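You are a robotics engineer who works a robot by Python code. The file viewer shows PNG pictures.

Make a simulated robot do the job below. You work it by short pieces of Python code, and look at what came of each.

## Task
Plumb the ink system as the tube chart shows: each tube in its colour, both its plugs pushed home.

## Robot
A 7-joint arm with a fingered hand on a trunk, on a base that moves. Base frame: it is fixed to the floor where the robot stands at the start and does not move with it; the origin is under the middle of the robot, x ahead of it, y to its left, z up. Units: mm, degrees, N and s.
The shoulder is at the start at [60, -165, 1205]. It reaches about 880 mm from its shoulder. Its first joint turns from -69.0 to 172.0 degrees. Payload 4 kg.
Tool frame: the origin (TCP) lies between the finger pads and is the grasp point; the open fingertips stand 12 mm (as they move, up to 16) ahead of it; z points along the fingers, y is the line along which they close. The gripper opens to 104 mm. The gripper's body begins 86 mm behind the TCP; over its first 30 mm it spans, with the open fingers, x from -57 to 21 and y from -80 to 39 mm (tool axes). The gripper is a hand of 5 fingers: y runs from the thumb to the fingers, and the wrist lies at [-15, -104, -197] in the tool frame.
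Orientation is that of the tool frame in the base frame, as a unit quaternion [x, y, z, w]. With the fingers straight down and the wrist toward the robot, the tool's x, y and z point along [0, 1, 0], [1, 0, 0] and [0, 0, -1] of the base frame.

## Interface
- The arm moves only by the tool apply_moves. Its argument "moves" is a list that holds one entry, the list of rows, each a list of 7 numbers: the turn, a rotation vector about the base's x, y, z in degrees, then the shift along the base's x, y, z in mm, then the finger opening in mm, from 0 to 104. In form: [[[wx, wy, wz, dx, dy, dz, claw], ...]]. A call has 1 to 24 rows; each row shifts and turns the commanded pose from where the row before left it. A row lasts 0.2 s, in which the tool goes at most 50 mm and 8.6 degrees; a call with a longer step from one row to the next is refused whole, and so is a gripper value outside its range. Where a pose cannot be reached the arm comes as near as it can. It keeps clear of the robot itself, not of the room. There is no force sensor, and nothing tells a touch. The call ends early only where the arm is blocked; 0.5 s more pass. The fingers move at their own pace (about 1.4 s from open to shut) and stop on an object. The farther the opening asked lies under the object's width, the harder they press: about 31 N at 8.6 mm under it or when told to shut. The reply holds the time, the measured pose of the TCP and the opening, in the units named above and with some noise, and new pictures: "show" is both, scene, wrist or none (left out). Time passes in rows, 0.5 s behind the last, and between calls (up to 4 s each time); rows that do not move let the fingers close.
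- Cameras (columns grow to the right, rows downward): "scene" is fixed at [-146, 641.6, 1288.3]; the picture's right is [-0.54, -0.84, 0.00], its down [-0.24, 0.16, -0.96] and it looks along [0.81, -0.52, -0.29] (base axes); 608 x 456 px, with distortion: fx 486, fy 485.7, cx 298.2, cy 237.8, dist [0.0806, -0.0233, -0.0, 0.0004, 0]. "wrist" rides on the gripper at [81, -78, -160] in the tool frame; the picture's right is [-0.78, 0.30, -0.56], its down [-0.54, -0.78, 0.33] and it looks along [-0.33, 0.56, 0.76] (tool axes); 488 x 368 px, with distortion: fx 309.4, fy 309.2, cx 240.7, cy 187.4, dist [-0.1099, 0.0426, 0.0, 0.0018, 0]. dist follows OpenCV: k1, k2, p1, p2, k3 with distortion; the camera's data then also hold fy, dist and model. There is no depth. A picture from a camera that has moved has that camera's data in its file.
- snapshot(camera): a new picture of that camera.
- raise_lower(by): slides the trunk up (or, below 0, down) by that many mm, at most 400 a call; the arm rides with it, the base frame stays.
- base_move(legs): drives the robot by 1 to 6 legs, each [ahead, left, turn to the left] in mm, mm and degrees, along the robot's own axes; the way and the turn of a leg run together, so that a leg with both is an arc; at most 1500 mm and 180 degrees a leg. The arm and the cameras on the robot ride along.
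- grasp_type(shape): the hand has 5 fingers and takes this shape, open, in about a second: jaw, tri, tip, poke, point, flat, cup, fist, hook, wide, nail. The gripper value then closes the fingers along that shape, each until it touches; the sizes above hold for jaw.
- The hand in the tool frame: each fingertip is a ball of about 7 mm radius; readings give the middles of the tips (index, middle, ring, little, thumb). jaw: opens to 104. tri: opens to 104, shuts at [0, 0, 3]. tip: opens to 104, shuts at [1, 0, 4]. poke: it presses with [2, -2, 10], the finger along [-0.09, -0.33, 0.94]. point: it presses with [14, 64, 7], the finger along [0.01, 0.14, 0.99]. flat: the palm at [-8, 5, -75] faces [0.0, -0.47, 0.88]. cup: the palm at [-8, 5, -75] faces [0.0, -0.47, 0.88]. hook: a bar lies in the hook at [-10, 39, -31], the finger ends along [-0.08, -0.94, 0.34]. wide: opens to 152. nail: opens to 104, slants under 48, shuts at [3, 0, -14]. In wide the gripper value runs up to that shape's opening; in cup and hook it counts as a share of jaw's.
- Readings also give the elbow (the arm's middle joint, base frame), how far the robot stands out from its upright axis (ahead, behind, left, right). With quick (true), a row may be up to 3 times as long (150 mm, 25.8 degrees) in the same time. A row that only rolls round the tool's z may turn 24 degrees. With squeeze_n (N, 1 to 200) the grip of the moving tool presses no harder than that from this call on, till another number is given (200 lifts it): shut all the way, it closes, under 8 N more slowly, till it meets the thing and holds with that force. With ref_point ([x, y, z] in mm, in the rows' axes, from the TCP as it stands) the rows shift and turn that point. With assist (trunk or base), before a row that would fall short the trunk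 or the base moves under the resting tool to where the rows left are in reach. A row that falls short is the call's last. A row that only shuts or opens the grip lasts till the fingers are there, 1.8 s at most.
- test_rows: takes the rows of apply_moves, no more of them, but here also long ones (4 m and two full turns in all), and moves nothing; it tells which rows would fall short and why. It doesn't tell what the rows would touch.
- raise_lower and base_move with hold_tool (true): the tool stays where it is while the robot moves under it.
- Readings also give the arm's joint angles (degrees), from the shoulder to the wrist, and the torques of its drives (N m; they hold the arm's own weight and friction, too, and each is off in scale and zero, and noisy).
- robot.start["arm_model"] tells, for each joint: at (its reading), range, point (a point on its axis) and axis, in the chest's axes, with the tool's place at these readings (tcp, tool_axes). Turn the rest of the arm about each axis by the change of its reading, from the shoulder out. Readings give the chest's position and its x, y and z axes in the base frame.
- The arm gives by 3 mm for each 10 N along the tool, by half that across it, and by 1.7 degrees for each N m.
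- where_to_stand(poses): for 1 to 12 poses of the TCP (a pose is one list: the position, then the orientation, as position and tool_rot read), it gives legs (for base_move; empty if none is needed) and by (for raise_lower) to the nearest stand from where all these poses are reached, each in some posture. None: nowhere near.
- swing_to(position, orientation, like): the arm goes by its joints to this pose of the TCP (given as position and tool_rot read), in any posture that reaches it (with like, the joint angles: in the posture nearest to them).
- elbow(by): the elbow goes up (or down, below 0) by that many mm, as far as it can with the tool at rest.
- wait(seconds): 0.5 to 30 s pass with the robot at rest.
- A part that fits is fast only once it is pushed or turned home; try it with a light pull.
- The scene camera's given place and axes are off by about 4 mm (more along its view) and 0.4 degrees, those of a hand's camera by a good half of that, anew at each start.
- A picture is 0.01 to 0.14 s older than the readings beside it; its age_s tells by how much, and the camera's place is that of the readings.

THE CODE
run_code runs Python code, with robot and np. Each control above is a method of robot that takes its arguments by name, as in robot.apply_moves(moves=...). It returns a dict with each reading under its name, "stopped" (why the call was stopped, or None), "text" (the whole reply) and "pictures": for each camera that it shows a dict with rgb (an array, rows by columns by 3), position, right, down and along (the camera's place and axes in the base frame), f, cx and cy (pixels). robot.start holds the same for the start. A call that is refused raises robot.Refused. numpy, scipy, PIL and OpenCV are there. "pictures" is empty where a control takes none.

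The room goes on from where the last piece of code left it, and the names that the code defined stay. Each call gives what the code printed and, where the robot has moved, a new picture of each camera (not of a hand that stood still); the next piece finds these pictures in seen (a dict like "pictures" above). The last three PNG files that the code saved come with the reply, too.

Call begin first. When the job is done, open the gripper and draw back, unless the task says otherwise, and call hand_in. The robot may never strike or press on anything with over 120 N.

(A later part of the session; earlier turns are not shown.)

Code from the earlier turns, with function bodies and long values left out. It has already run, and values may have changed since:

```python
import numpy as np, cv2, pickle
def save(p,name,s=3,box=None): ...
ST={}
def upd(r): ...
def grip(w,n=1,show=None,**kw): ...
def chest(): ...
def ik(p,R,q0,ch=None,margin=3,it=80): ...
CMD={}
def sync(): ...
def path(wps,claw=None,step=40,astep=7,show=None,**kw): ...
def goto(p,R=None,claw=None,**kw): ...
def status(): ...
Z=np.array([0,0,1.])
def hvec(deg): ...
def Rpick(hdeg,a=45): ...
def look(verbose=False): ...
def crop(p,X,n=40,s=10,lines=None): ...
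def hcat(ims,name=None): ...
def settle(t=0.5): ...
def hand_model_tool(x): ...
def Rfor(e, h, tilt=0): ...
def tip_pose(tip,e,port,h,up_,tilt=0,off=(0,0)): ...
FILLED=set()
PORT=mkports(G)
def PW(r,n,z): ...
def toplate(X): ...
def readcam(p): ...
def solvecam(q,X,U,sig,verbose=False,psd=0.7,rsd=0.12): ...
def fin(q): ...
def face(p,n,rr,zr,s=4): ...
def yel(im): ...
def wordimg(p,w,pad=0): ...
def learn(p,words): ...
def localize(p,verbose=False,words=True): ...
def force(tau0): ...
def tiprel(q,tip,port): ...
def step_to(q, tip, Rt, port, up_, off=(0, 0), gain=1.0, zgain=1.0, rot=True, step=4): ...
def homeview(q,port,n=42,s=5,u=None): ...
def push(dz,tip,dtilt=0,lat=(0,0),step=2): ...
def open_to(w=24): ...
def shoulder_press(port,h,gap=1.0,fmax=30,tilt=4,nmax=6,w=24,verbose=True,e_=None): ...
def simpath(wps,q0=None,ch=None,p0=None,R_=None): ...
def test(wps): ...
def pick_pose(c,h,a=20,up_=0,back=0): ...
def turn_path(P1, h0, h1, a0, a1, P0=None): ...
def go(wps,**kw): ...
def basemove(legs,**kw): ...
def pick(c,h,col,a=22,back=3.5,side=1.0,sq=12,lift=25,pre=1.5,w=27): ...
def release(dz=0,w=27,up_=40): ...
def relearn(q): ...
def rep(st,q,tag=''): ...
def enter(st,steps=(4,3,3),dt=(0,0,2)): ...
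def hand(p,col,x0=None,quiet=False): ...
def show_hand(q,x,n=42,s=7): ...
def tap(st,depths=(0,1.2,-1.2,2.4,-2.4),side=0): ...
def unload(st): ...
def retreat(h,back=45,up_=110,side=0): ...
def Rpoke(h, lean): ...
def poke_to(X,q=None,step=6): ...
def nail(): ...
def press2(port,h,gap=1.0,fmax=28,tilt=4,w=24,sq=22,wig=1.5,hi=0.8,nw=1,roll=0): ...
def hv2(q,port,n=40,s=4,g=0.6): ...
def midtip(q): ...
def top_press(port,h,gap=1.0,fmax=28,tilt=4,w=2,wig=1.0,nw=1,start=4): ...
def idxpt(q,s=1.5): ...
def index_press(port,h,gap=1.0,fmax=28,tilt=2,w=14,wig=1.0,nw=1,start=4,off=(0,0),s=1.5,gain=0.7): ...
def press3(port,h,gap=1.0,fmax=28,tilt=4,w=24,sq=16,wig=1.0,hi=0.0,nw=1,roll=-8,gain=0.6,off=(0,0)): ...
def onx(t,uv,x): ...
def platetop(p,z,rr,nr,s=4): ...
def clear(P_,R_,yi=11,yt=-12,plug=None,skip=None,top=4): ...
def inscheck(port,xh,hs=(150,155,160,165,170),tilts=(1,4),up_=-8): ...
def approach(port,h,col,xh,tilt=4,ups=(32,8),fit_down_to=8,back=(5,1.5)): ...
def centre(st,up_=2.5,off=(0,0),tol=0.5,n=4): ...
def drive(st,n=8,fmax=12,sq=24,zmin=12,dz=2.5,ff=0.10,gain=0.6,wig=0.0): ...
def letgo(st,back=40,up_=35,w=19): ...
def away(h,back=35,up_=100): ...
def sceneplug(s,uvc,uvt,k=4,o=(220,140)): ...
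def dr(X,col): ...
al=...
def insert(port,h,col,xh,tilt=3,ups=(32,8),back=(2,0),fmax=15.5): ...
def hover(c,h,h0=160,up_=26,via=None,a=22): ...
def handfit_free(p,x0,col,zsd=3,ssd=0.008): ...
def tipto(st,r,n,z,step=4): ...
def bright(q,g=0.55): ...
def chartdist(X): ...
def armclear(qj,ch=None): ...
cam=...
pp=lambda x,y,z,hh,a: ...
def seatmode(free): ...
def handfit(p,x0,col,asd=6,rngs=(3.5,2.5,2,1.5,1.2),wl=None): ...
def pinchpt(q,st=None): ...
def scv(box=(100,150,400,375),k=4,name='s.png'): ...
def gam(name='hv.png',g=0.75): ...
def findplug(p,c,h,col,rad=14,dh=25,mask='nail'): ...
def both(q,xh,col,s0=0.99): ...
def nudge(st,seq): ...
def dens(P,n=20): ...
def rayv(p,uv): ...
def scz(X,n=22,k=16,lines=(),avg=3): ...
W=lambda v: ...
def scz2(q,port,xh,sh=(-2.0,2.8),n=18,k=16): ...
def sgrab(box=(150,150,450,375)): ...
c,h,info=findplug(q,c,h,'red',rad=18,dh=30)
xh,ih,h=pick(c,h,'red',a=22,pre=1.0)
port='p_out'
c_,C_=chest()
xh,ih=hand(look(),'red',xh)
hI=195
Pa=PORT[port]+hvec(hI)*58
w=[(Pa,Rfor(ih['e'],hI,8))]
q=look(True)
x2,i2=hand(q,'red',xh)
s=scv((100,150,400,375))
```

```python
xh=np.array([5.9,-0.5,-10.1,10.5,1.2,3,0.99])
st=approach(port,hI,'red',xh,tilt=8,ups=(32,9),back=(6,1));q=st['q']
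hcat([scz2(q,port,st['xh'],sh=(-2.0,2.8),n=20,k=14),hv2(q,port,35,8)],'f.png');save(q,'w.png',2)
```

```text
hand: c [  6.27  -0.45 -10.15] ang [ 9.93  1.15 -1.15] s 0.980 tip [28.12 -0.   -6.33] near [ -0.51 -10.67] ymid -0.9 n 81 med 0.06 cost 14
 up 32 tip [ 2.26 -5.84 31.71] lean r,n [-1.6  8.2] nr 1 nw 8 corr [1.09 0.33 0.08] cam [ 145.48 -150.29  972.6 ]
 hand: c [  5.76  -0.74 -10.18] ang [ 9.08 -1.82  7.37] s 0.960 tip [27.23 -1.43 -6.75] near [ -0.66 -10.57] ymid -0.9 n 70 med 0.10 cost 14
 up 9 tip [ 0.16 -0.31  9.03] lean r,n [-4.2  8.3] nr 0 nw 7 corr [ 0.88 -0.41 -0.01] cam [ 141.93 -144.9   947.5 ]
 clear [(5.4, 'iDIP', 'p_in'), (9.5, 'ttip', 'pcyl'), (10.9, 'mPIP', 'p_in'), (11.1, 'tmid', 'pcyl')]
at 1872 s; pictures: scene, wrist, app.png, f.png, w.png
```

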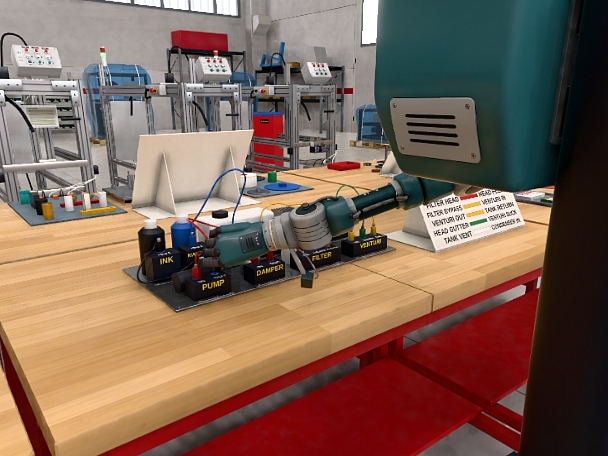

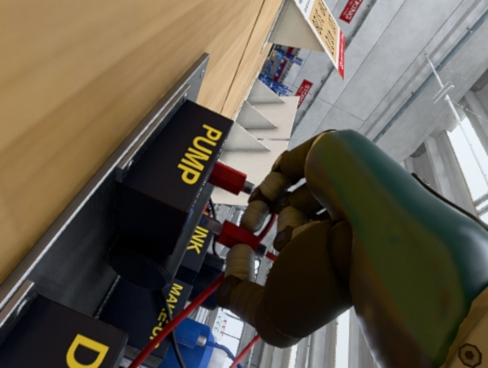

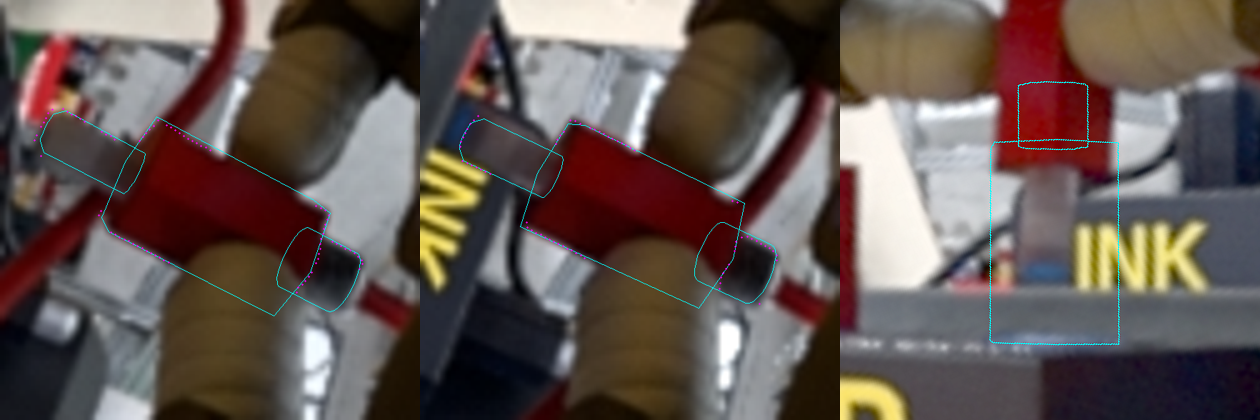

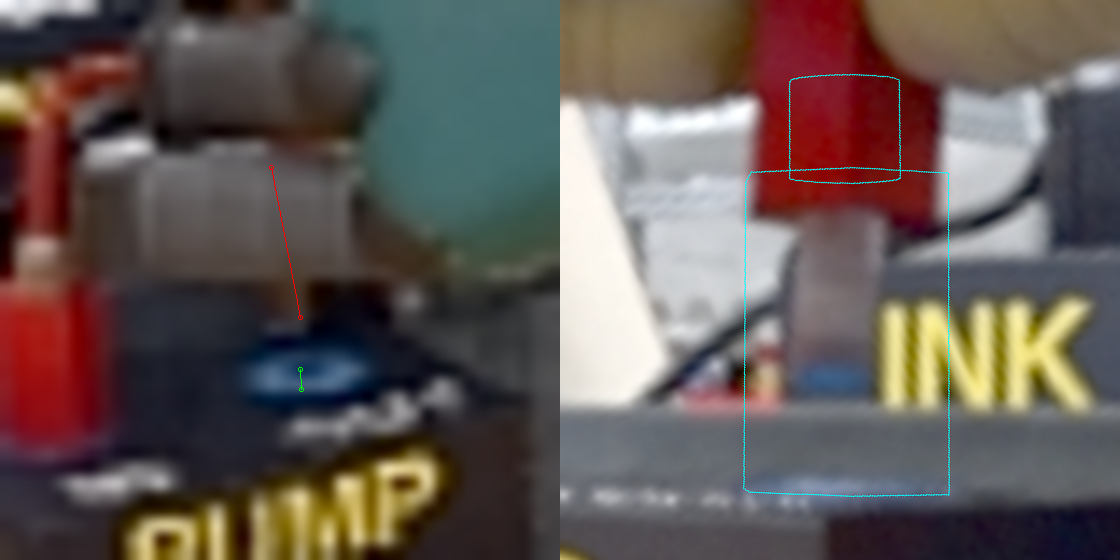

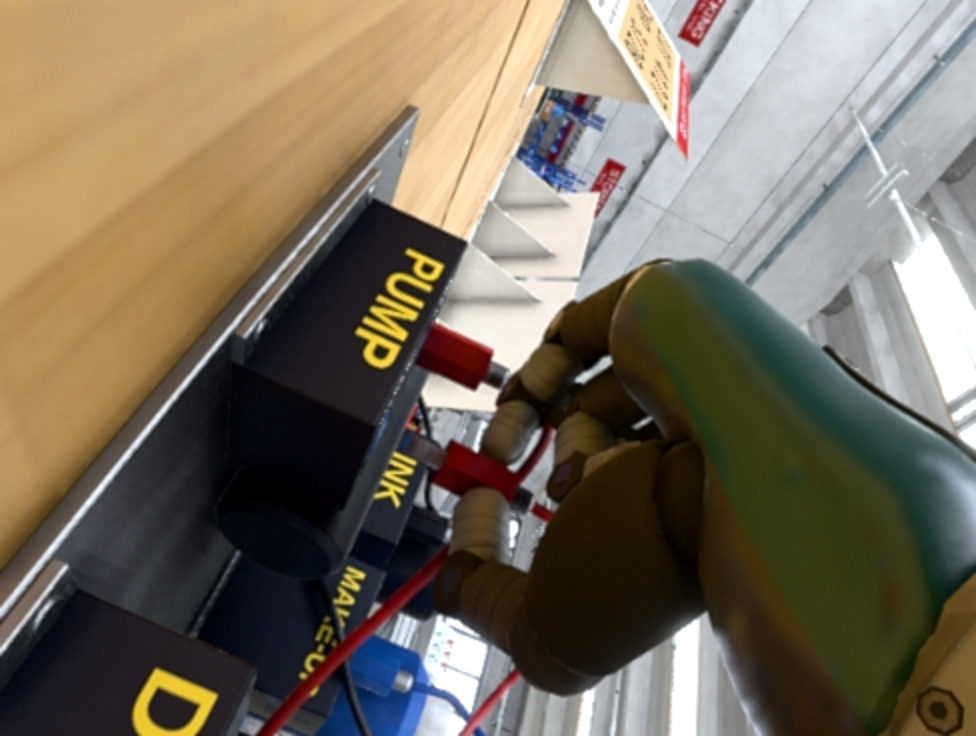

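```python
xh=np.array([6.25,-0.5,-10.15,12,1.8,3,0.995]);c_,e_,u_=hand_model_tool(xh)
grip(0,2,squeeze_n=24);st['sq']=24;q=st['q']=look()
st.update(xh=xh,e=e_,tip=c_+e_*23.0);print(tiprel(q,st['tip'],port));hcat([show_hand(q,xh,40,7),scz2(q,port,xh,sh=(-1.65,2.85),n=20,k=14)],'f.png')
ok=tap(st,depths=(0,-1.2,1.2));print(ok)
```

```text
[-1.52  0.3   7.25]
  centre tip [-0.51  0.97  2.57] F [-0. -0. -0.] nw 7 nr 0 cam z 943.4 dist 23.9
  centre tip [ 0.49 -0.44  1.92] F [-0. -0. -0.] nw 7 nr 0 cam z 942.8 dist 23.9
  centre tip [ 0.37 -0.41  2.01] F [-0. -0. -0.] nw 7 nr 0 cam z 942.8 dist 23.9
  centre tip [-0.57 -0.47  2.53] F [-0. -0. -0.] nw 7 nr 0 cam z 943.3 dist 24.2
  tap 0.0 tip [ 0.41 -0.16 -2.06] F [ 2.7   0.94 -0.03] nw 5 nr 0 cam z 938.4 dist 24.2
     more tip [-1.82 -0.57 -3.01] F [1.18 1.79 4.06] nw 5 nr 0 cam z 937.4 dist 24.1
True
at 1879 s; pictures: scene, wrist, f.png, ent.png
```

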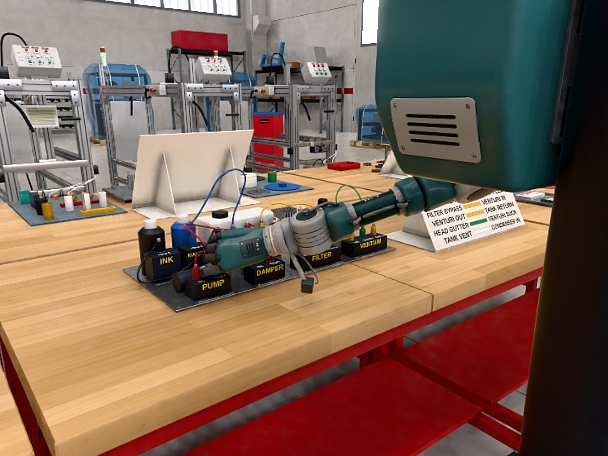

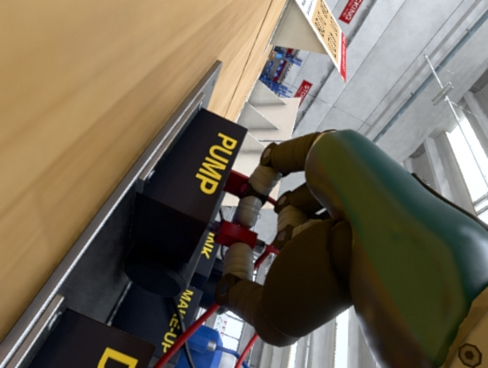

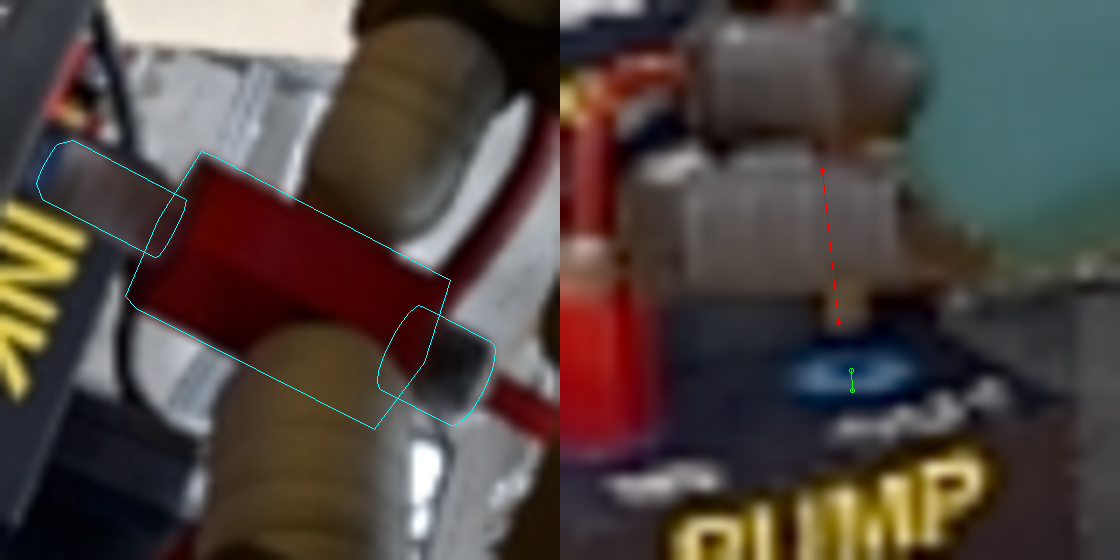

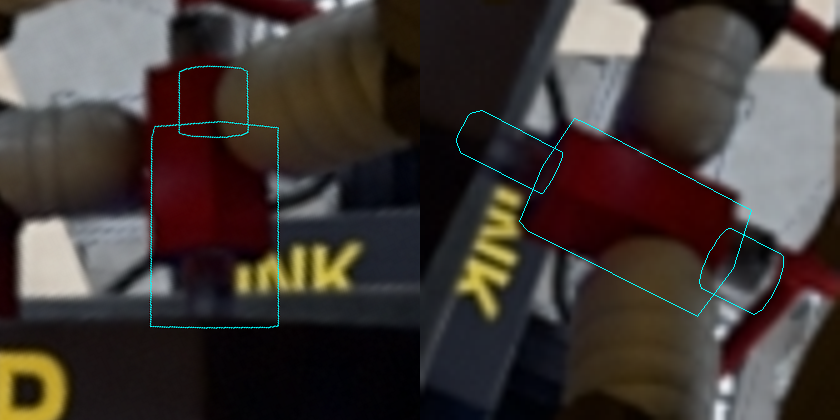

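```python
q=look(True);print(q['tips'],ST['opening'],force(st['tau0']));print(toplate(pinchpt(q))-toplate(PORT[port]),[toplate(q['TP']+q['TR']@t)-toplate(PORT[port]) for t in q['tips'][[0,4]]])
q2=dict(q);q2['rgb']=(255*(q['rgb']/255.)**0.6).astype('u1')
hcat([crop(q2,(265,205),80,4)[0],hv2(q,port,64,5),scz(PORT[port]+Z*15,25,13)[0]],'f.png')
```

```text
rings [] words {'PUMP': 3, 'MAKEUP': 1} corr [ 0.28 -3.56 -1.53  0.02  0.05 -0.04] res 0.11 sd [0.24 0.26 0.06]
[[  8.3  11.8 -12.8]
 [ -8.1  -1.7 -59.2]
 [-25.   -4.5 -65. ]
 [-37.3  -5.2 -70.5]
 [  4.3 -11.9 -15.1]] 9.0 [1.18 1.79 4.06]
[ 0.05  2.25 20.6 ] [array([-11.27,  -3.57,  16.35]), array([12.15, -0.34, 21.26])]
at 1879 s; pictures: f.png
```

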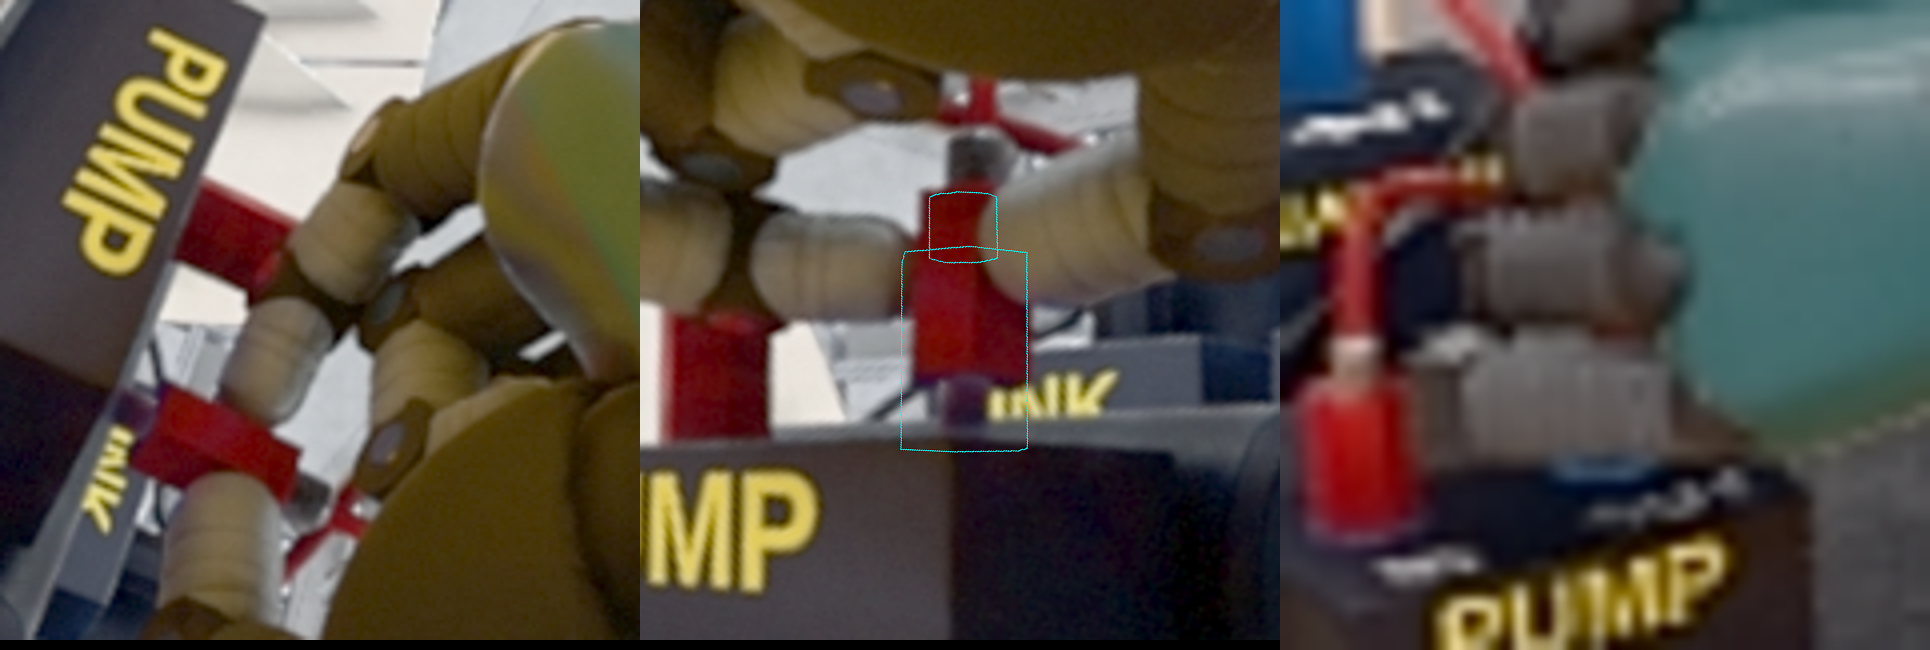

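```python
F=drive(st,n=4,fmax=8,zmin=9);print(st['q']['tips'][[0,4]])
```

```text
start pinch [ 0.05  2.25 20.6 ] F [1.18 1.79 4.06] nw 4 cam z 935.2 dist 24.1
   upright pinch [ 0.66  1.51 20.27] F [ 2.74 -1.11 -0.04] nw 5 cam z 935.3 dist 22.8
   upright pinch [ 0.82  0.84 20.44] F [ 4.49 -0.82 -1.77] nw 5 cam z 935.4 dist 22.8
   push pinch [ 0.41  1.1  20.35] F [ 1.66 -4.58  3.42] nw 5 cam z 934.9 dist 22.8
   push pinch [-0.29  0.55 19.55] F [ 3.12 -4.14  6.27] nw 5 cam z 934.0 dist 24.0
   push pinch [-0.19  0.08 17.67] F [ 3.6  -3.09  9.08] nw 4 cam z 931.8 dist 24.8
[[  2.6  12.5 -13.9]
 [  2.2 -12.3 -14.7]]
at 1882 s; pictures: scene, wrist, drv.png
```

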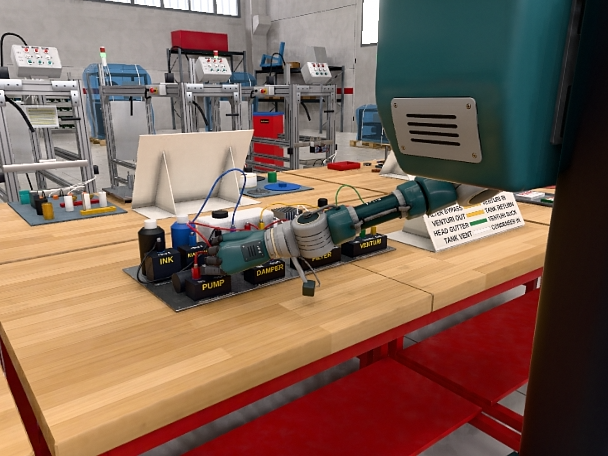

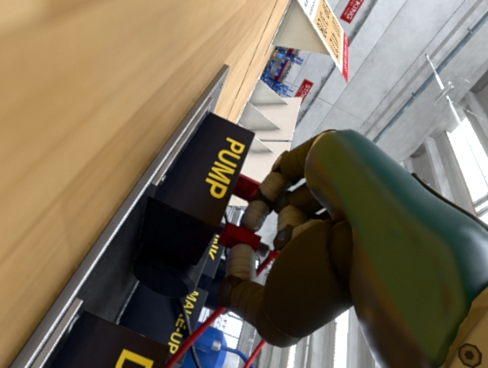

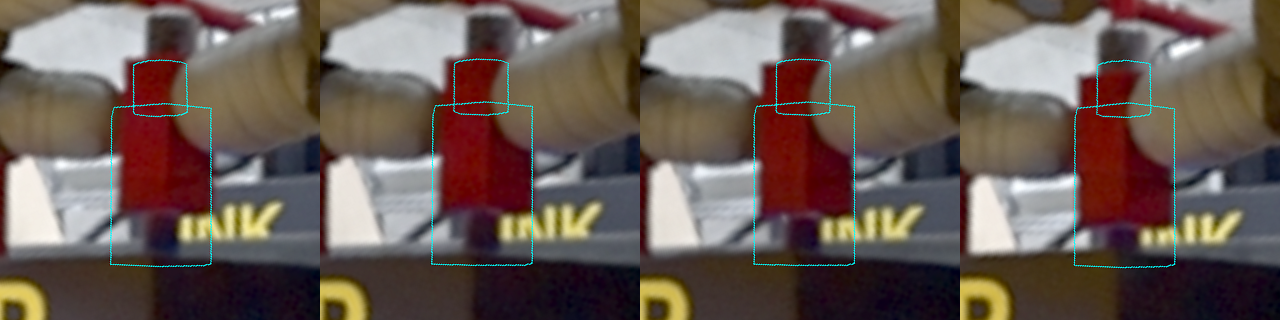

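```python
F=drive(st,n=9,fmax=14.5,zmin=9.5)
```

```text
start pinch [-0.19  0.08 17.67] F [ 3.6  -3.09  9.08] nw 4 cam z 931.8 dist 24.8
   push pinch [-0.41 -0.32 16.36] F [ 5.45 -1.35  9.47] nw 4 cam z 930.2 dist 24.8
   push pinch [ 0.51 -0.82 12.22] F [7.42 1.36 6.93] nw 3 cam z 926.0 dist 24.7
   push pinch [ 0.47 -0.7  12.11] F [ 6.74 -0.71 11.09] nw 3 cam z 925.7 dist 24.7
   push pinch [ 0.52 -0.67 11.79] F [ 4.2  -1.38 14.76] nw 3 cam z 925.4 dist 24.7
at 1885 s; pictures: scene, wrist, drv.png
```

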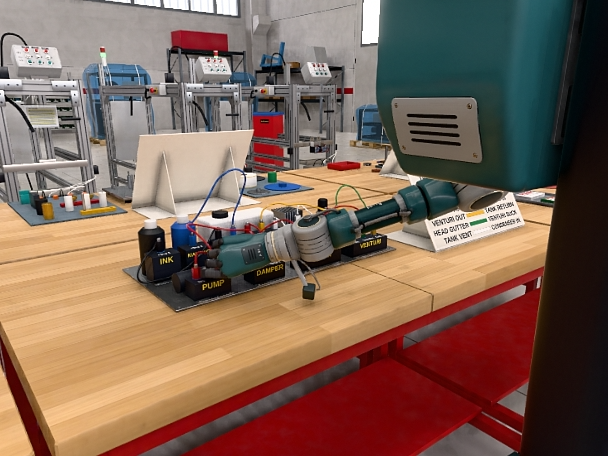

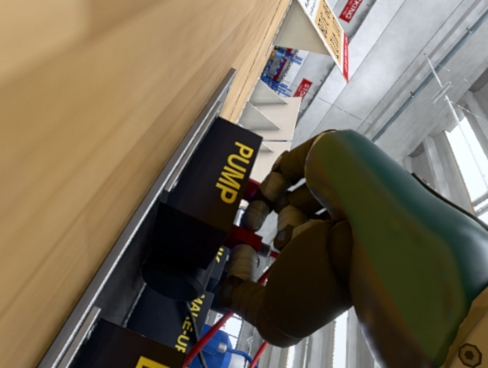

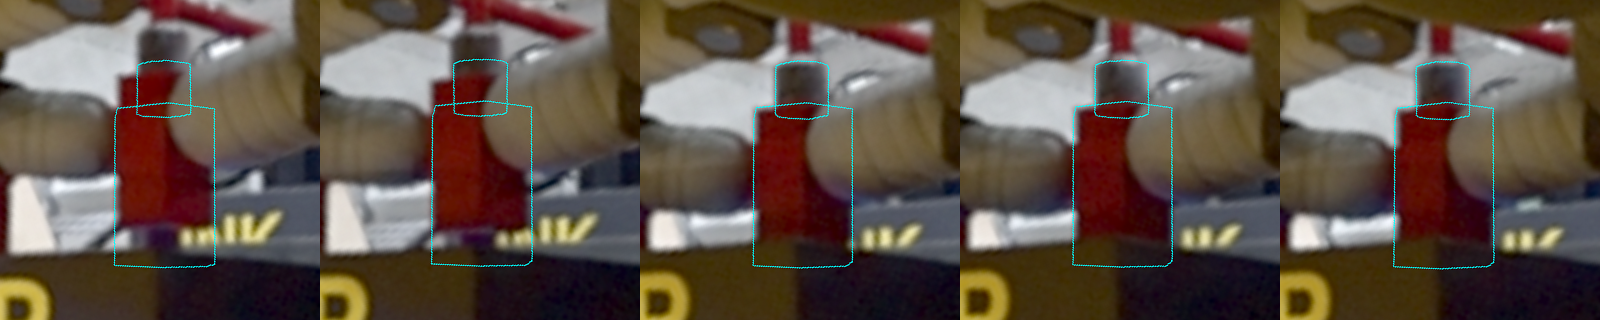

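```python
q=letgo(st,38,35,w=17);FILLED.add('p_out')
away(195,45,70);upd(robot.elbow(by=60));sync();status()
s=scv((100,150,400,375))
```

```text
pos [637.1, 262.7, 1058.6] err [0. 0. 0.] [0. 0. 0.] q [75.6, 34.3, -117.8, 118.7, -35.8, -39.1, 30.1] open 26.6 base [147.1, 171.9, -0.2] chest [151.8, 168.0, 1356.2]
at 1895 s; pictures: scene, wrist, hv.png, s.png
```

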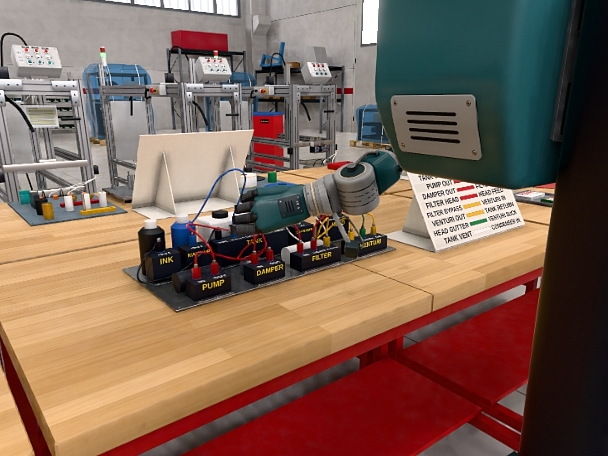

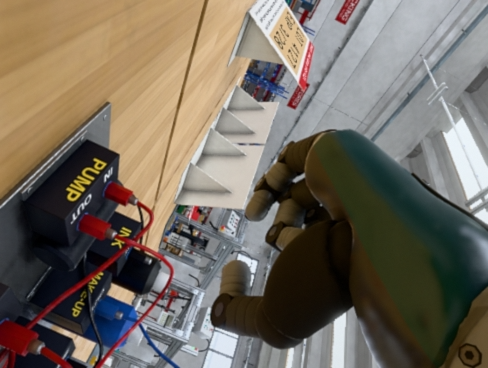

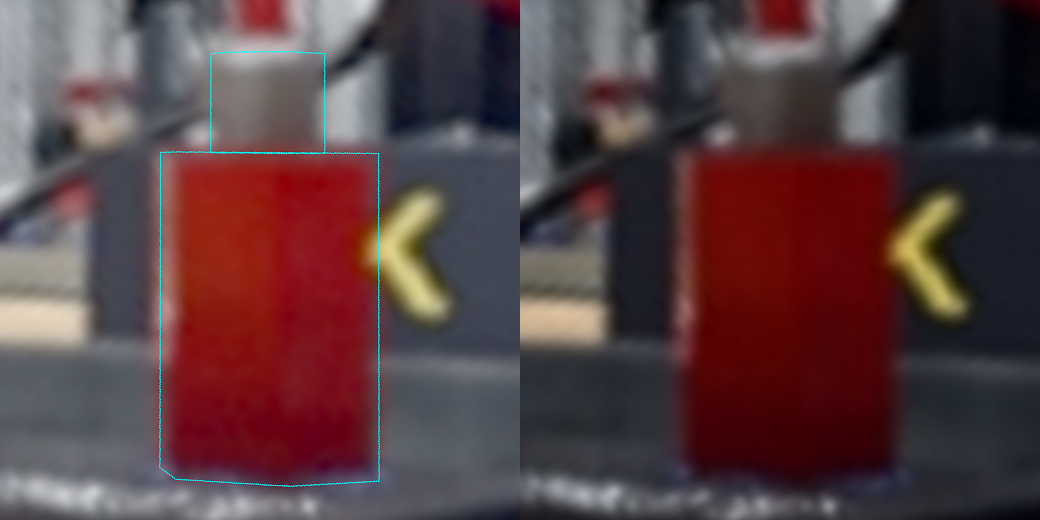

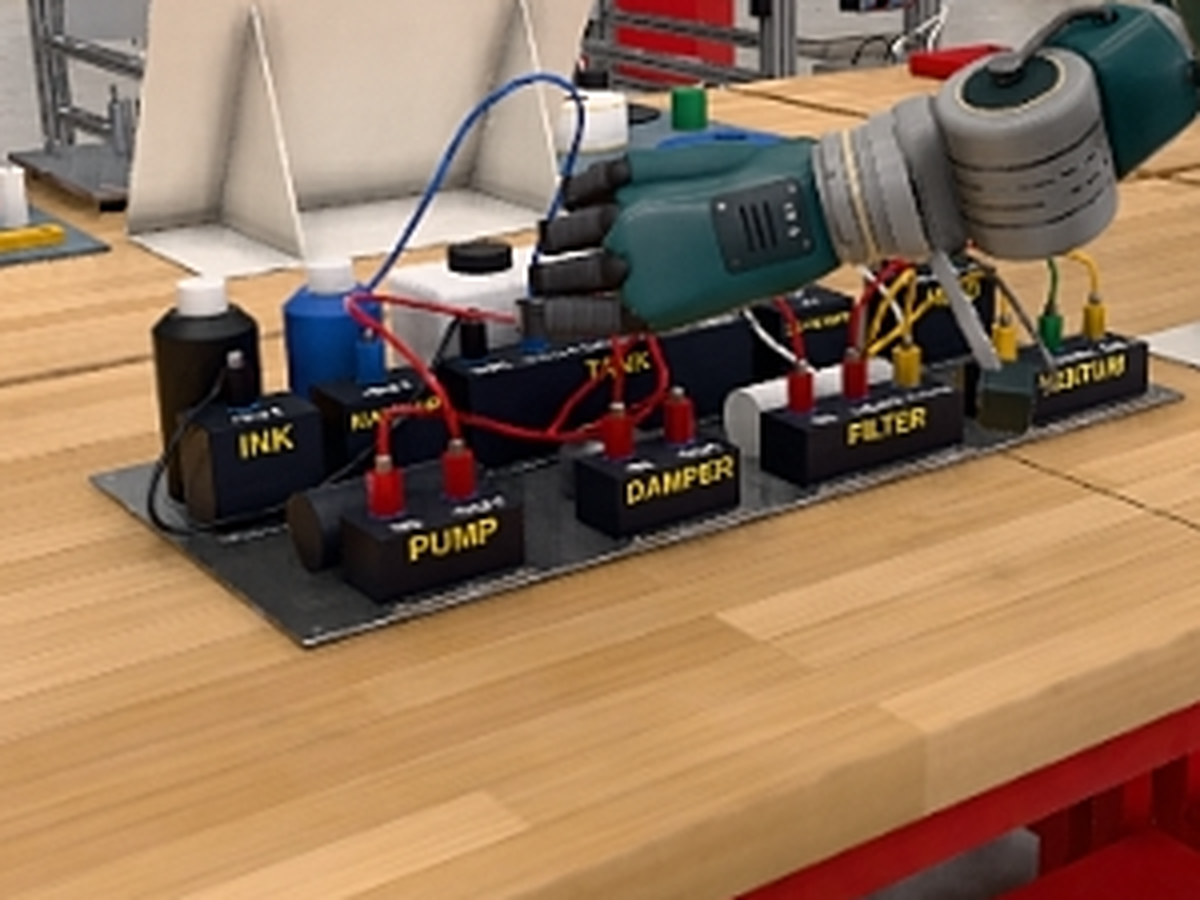

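```python
import inspect
print(status())
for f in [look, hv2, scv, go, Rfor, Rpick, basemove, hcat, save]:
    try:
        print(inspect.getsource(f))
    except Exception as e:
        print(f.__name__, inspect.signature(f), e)
print({k:(np.round(v,1) if not isinstance(v,dict) else v) for k,v in PORT.items()})
```

```text
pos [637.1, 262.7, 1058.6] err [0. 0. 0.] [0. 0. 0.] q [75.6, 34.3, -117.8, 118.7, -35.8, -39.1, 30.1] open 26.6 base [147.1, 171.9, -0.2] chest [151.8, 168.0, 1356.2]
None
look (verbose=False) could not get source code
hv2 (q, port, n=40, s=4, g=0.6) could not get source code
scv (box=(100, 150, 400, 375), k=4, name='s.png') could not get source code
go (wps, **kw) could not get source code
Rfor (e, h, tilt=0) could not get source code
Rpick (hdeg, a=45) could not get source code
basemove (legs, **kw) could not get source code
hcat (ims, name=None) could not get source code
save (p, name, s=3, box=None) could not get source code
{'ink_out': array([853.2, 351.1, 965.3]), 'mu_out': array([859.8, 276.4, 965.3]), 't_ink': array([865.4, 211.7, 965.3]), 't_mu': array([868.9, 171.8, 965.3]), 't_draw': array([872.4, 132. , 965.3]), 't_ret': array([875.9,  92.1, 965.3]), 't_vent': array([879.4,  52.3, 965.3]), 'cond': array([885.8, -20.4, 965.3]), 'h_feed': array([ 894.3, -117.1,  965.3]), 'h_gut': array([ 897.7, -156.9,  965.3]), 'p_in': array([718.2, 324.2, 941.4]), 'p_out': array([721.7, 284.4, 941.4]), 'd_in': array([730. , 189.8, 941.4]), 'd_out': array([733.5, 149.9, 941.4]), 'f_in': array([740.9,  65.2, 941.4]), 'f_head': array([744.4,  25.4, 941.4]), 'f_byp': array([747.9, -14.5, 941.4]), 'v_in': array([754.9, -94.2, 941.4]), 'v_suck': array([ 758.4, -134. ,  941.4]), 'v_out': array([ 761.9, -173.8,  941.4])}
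at 1895 s; pictures: none, as the robot has not moved
```

```python
q=look()
print(type(q), list(q.keys()) if isinstance(q,dict) else None)
from PIL import Image
Image.fromarray(q['rgb']).resize((488*3,368*3),Image.LANCZOS).save('w.png')
scv((60,120,460,420),3,'s.png')
```

```text
<class 'dict'> ['position', 'right', 'down', 'along', 'f', 'cx', 'cy', 'fy', 'dist', 'model', 'age_s', 'rgb', 'tp', 'tR', 'q', 'tips', 'corr', 'res', 'sd', 'nr', 'nw', 'rings', 'TR', 'TP']
at 1895 s; pictures: w.png, s.png
```

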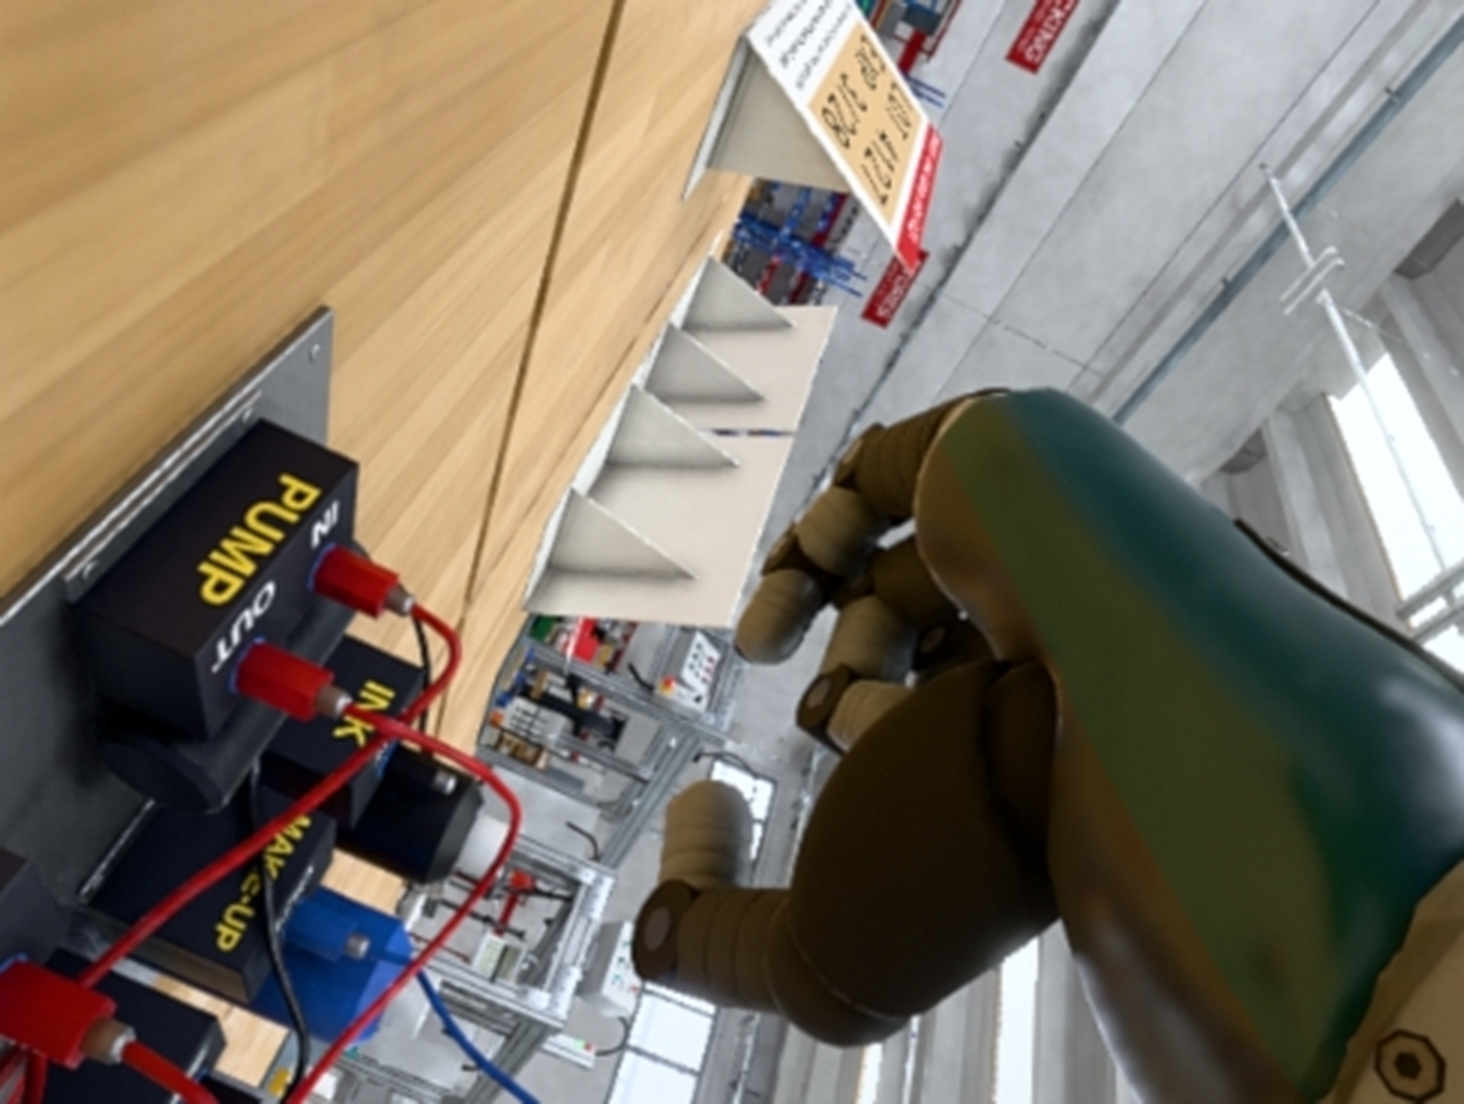

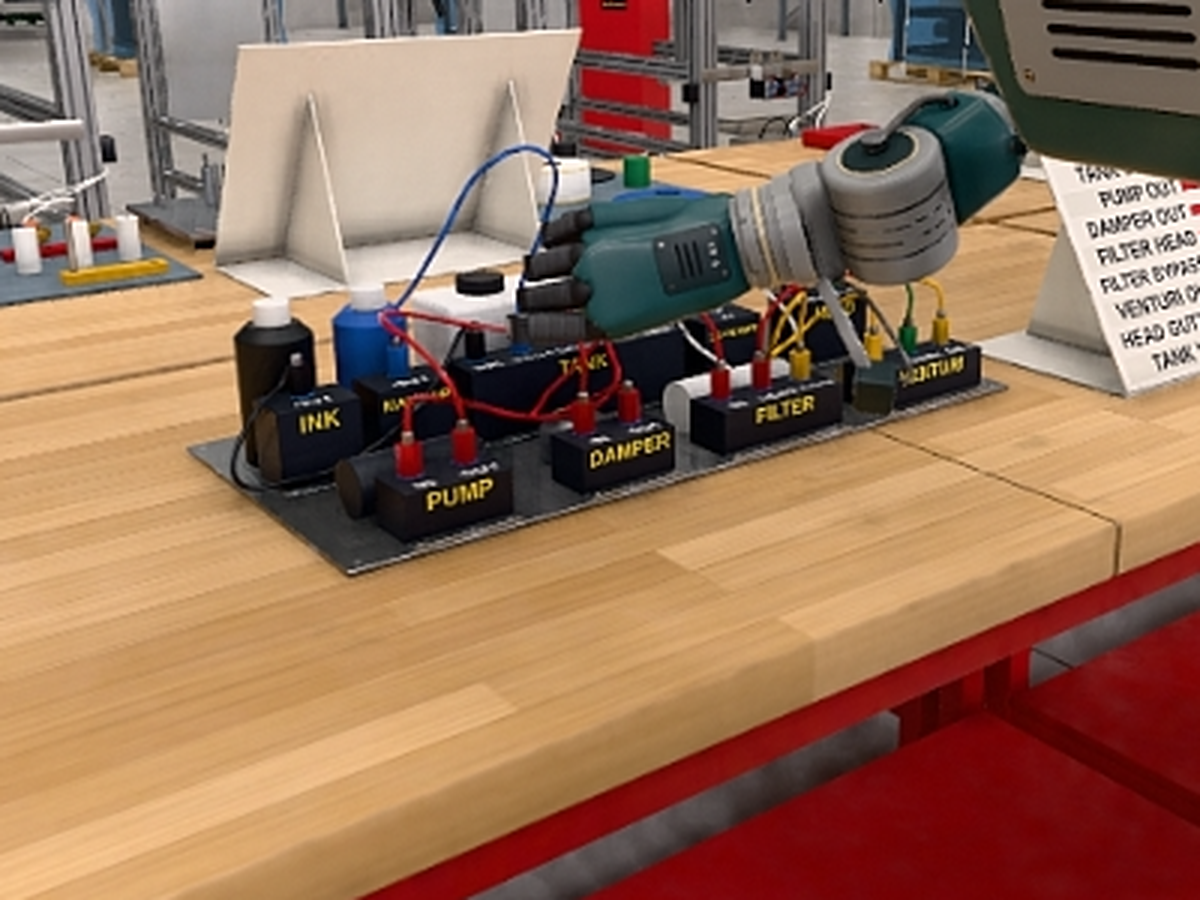

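```python
print(np.round(q['position'],1), np.round(q['along'],2), np.round(q['right'],2), np.round(q['down'],2))
print(q['corr'],q['res'],q['nr'],q['nw'])
print(np.round(CMD['R'],2) if isinstance(CMD,dict) and 'R' in CMD else CMD)
ims=[hv2(q,p,30,6) for p in ['p_in','p_out','ink_out','mu_out']]
print(type(ims[0]))
hcat(ims,'h.png')
```

```text
[ 489.3  141.8 1031.6] [0.66 0.75 0.08] [-0.36  0.22  0.91] [ 0.66 -0.62  0.42]
[ 1.2  -1.2  -0.59  0.02  0.03 -0.05] [0.06 0.04 0.07 0.1  0.12 0.14 0.06] 0 7
[[-0.29 -0.26  0.92]
 [-0.1   0.96  0.24]
 [-0.95 -0.02 -0.31]]
<class 'PIL.Image.Image'>
at 1895 s; pictures: h.png
```

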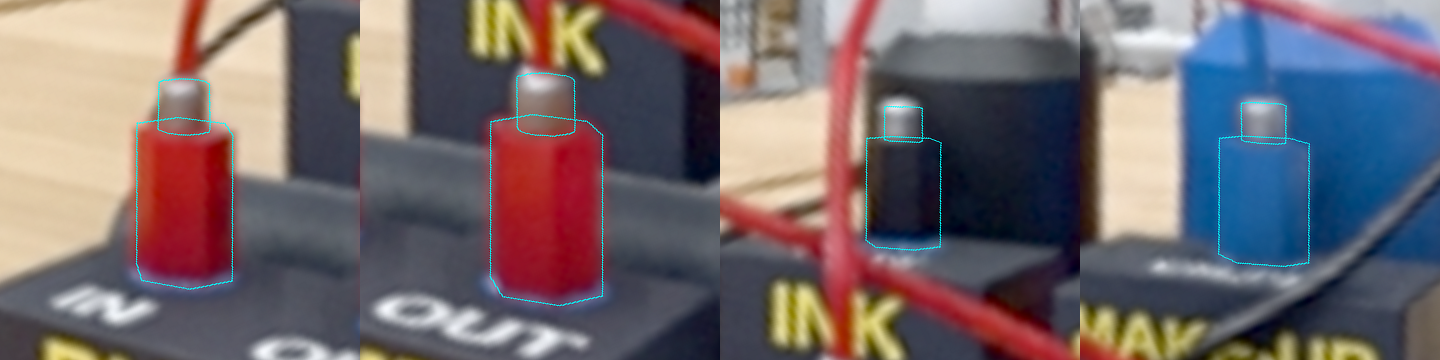

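```python
R0=CMD['R'].copy()
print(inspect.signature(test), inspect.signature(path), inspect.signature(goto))
w=[(np.array([625,130,1085.]),R0)]
print(test(w))
```

```text
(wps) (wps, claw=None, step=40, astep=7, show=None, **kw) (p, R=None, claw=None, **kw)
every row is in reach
at 1895 s; pictures: scene, wrist
```

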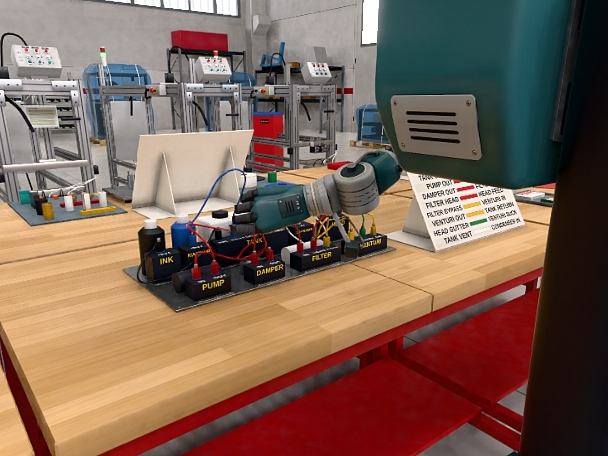

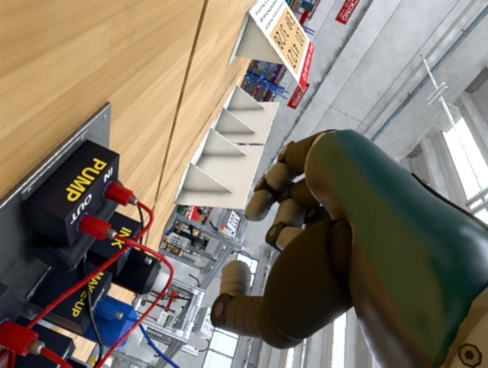

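```python
Rs=Rfor([np.cos(.3),0,np.sin(.3)],160,8)
print(np.round(Rs,2))
cam=np.array([81,-78,-160.]); al=np.array([-0.33,0.56,0.76])
for R_ in (R0,Rs):
    print(np.round(R_@cam), np.round(R_@al,2), np.round(R_@np.array([-15,-104,-197.])))
w=[(np.array([620,150,1075.]),Rs)]
print(test(w))
```

```text
Traceback (most recent call last):
  File "code298", line 1, in <module>
    Rs=Rfor([np.cos(.3),0,np.sin(.3)],160,8)
TypeError: can't multiply sequence by non-int of type 'numpy.float64'
at 1895 s; pictures: none, as the robot has not moved
```

```python
Rs=Rfor(np.array([np.cos(.3),0,np.sin(.3)]),160,8)
print(np.round(Rs,2))
cam=np.array([81,-78,-160.]); al=np.array([-0.33,0.56,0.76])
for R_ in (R0,Rs):
    print(np.round(R_@cam), np.round(R_@al,2), np.round(R_@np.array([-15,-104,-197.])))
w=[(np.array([620,150,1075.]),Rs)]
print(test(w))
```

```text
[[-0.4   0.34  0.85]
 [ 0.15  0.94 -0.31]
 [-0.9   0.   -0.43]]
[-150. -122.  -26.] [0.65 0.76 0.07] [-149. -147.   77.]
[-195.  -12.   -5.] [ 0.97  0.24 -0.02] [-197.  -39.   97.]
every row is in reach
at 1895 s; pictures: scene, wrist
```

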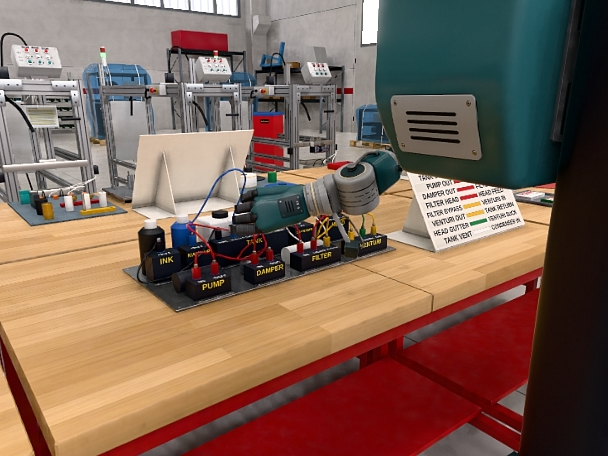

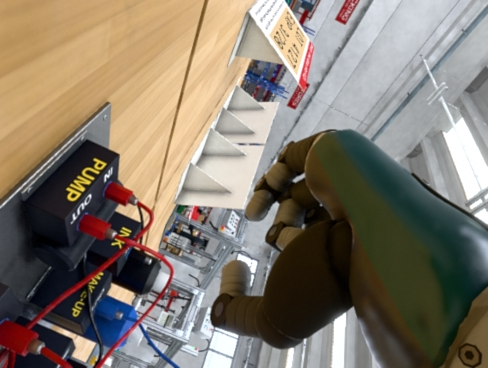

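```python
w=[(np.array([630,170,1075.]),Rs)]
go(w); status()
q=look()
print(q['corr'],q['res'],q['nr'],q['nw'])
Image.fromarray(q['rgb']).rotate(110,Image.BICUBIC,expand=True).resize((1300,1450),Image.LANCZOS).save('w.png')
hcat([hv2(q,p,26,6) for p in ['d_in','d_out','f_in','f_head']],'h1.png')
hcat([hv2(q,p,20,7) for p in ['t_ink','t_mu','t_draw','t_ret','t_vent']],'h2.png')
```

```text
pos [627.5, 170.0, 1075.7] err [-2.5  0.   0.7] [-0.27 -0.1   0.2 ] q [72.5, 34.2, -112.9, 130.6, -15.2, -79.5, 26.4] open 26.6 base [147.1, 171.9, -0.2] chest [151.6, 168.0, 1356.3]
[ 0.58 -0.7   0.16  0.1  -0.02  0.04] [0.03 0.07 0.04 0.02 0.02 0.01 0.14 0.11 0.04 0.02 0.08 0.05 0.05 0.21 0.14] 0 15
at 1896 s; pictures: scene, wrist, w.png, h1.png, h2.png
```

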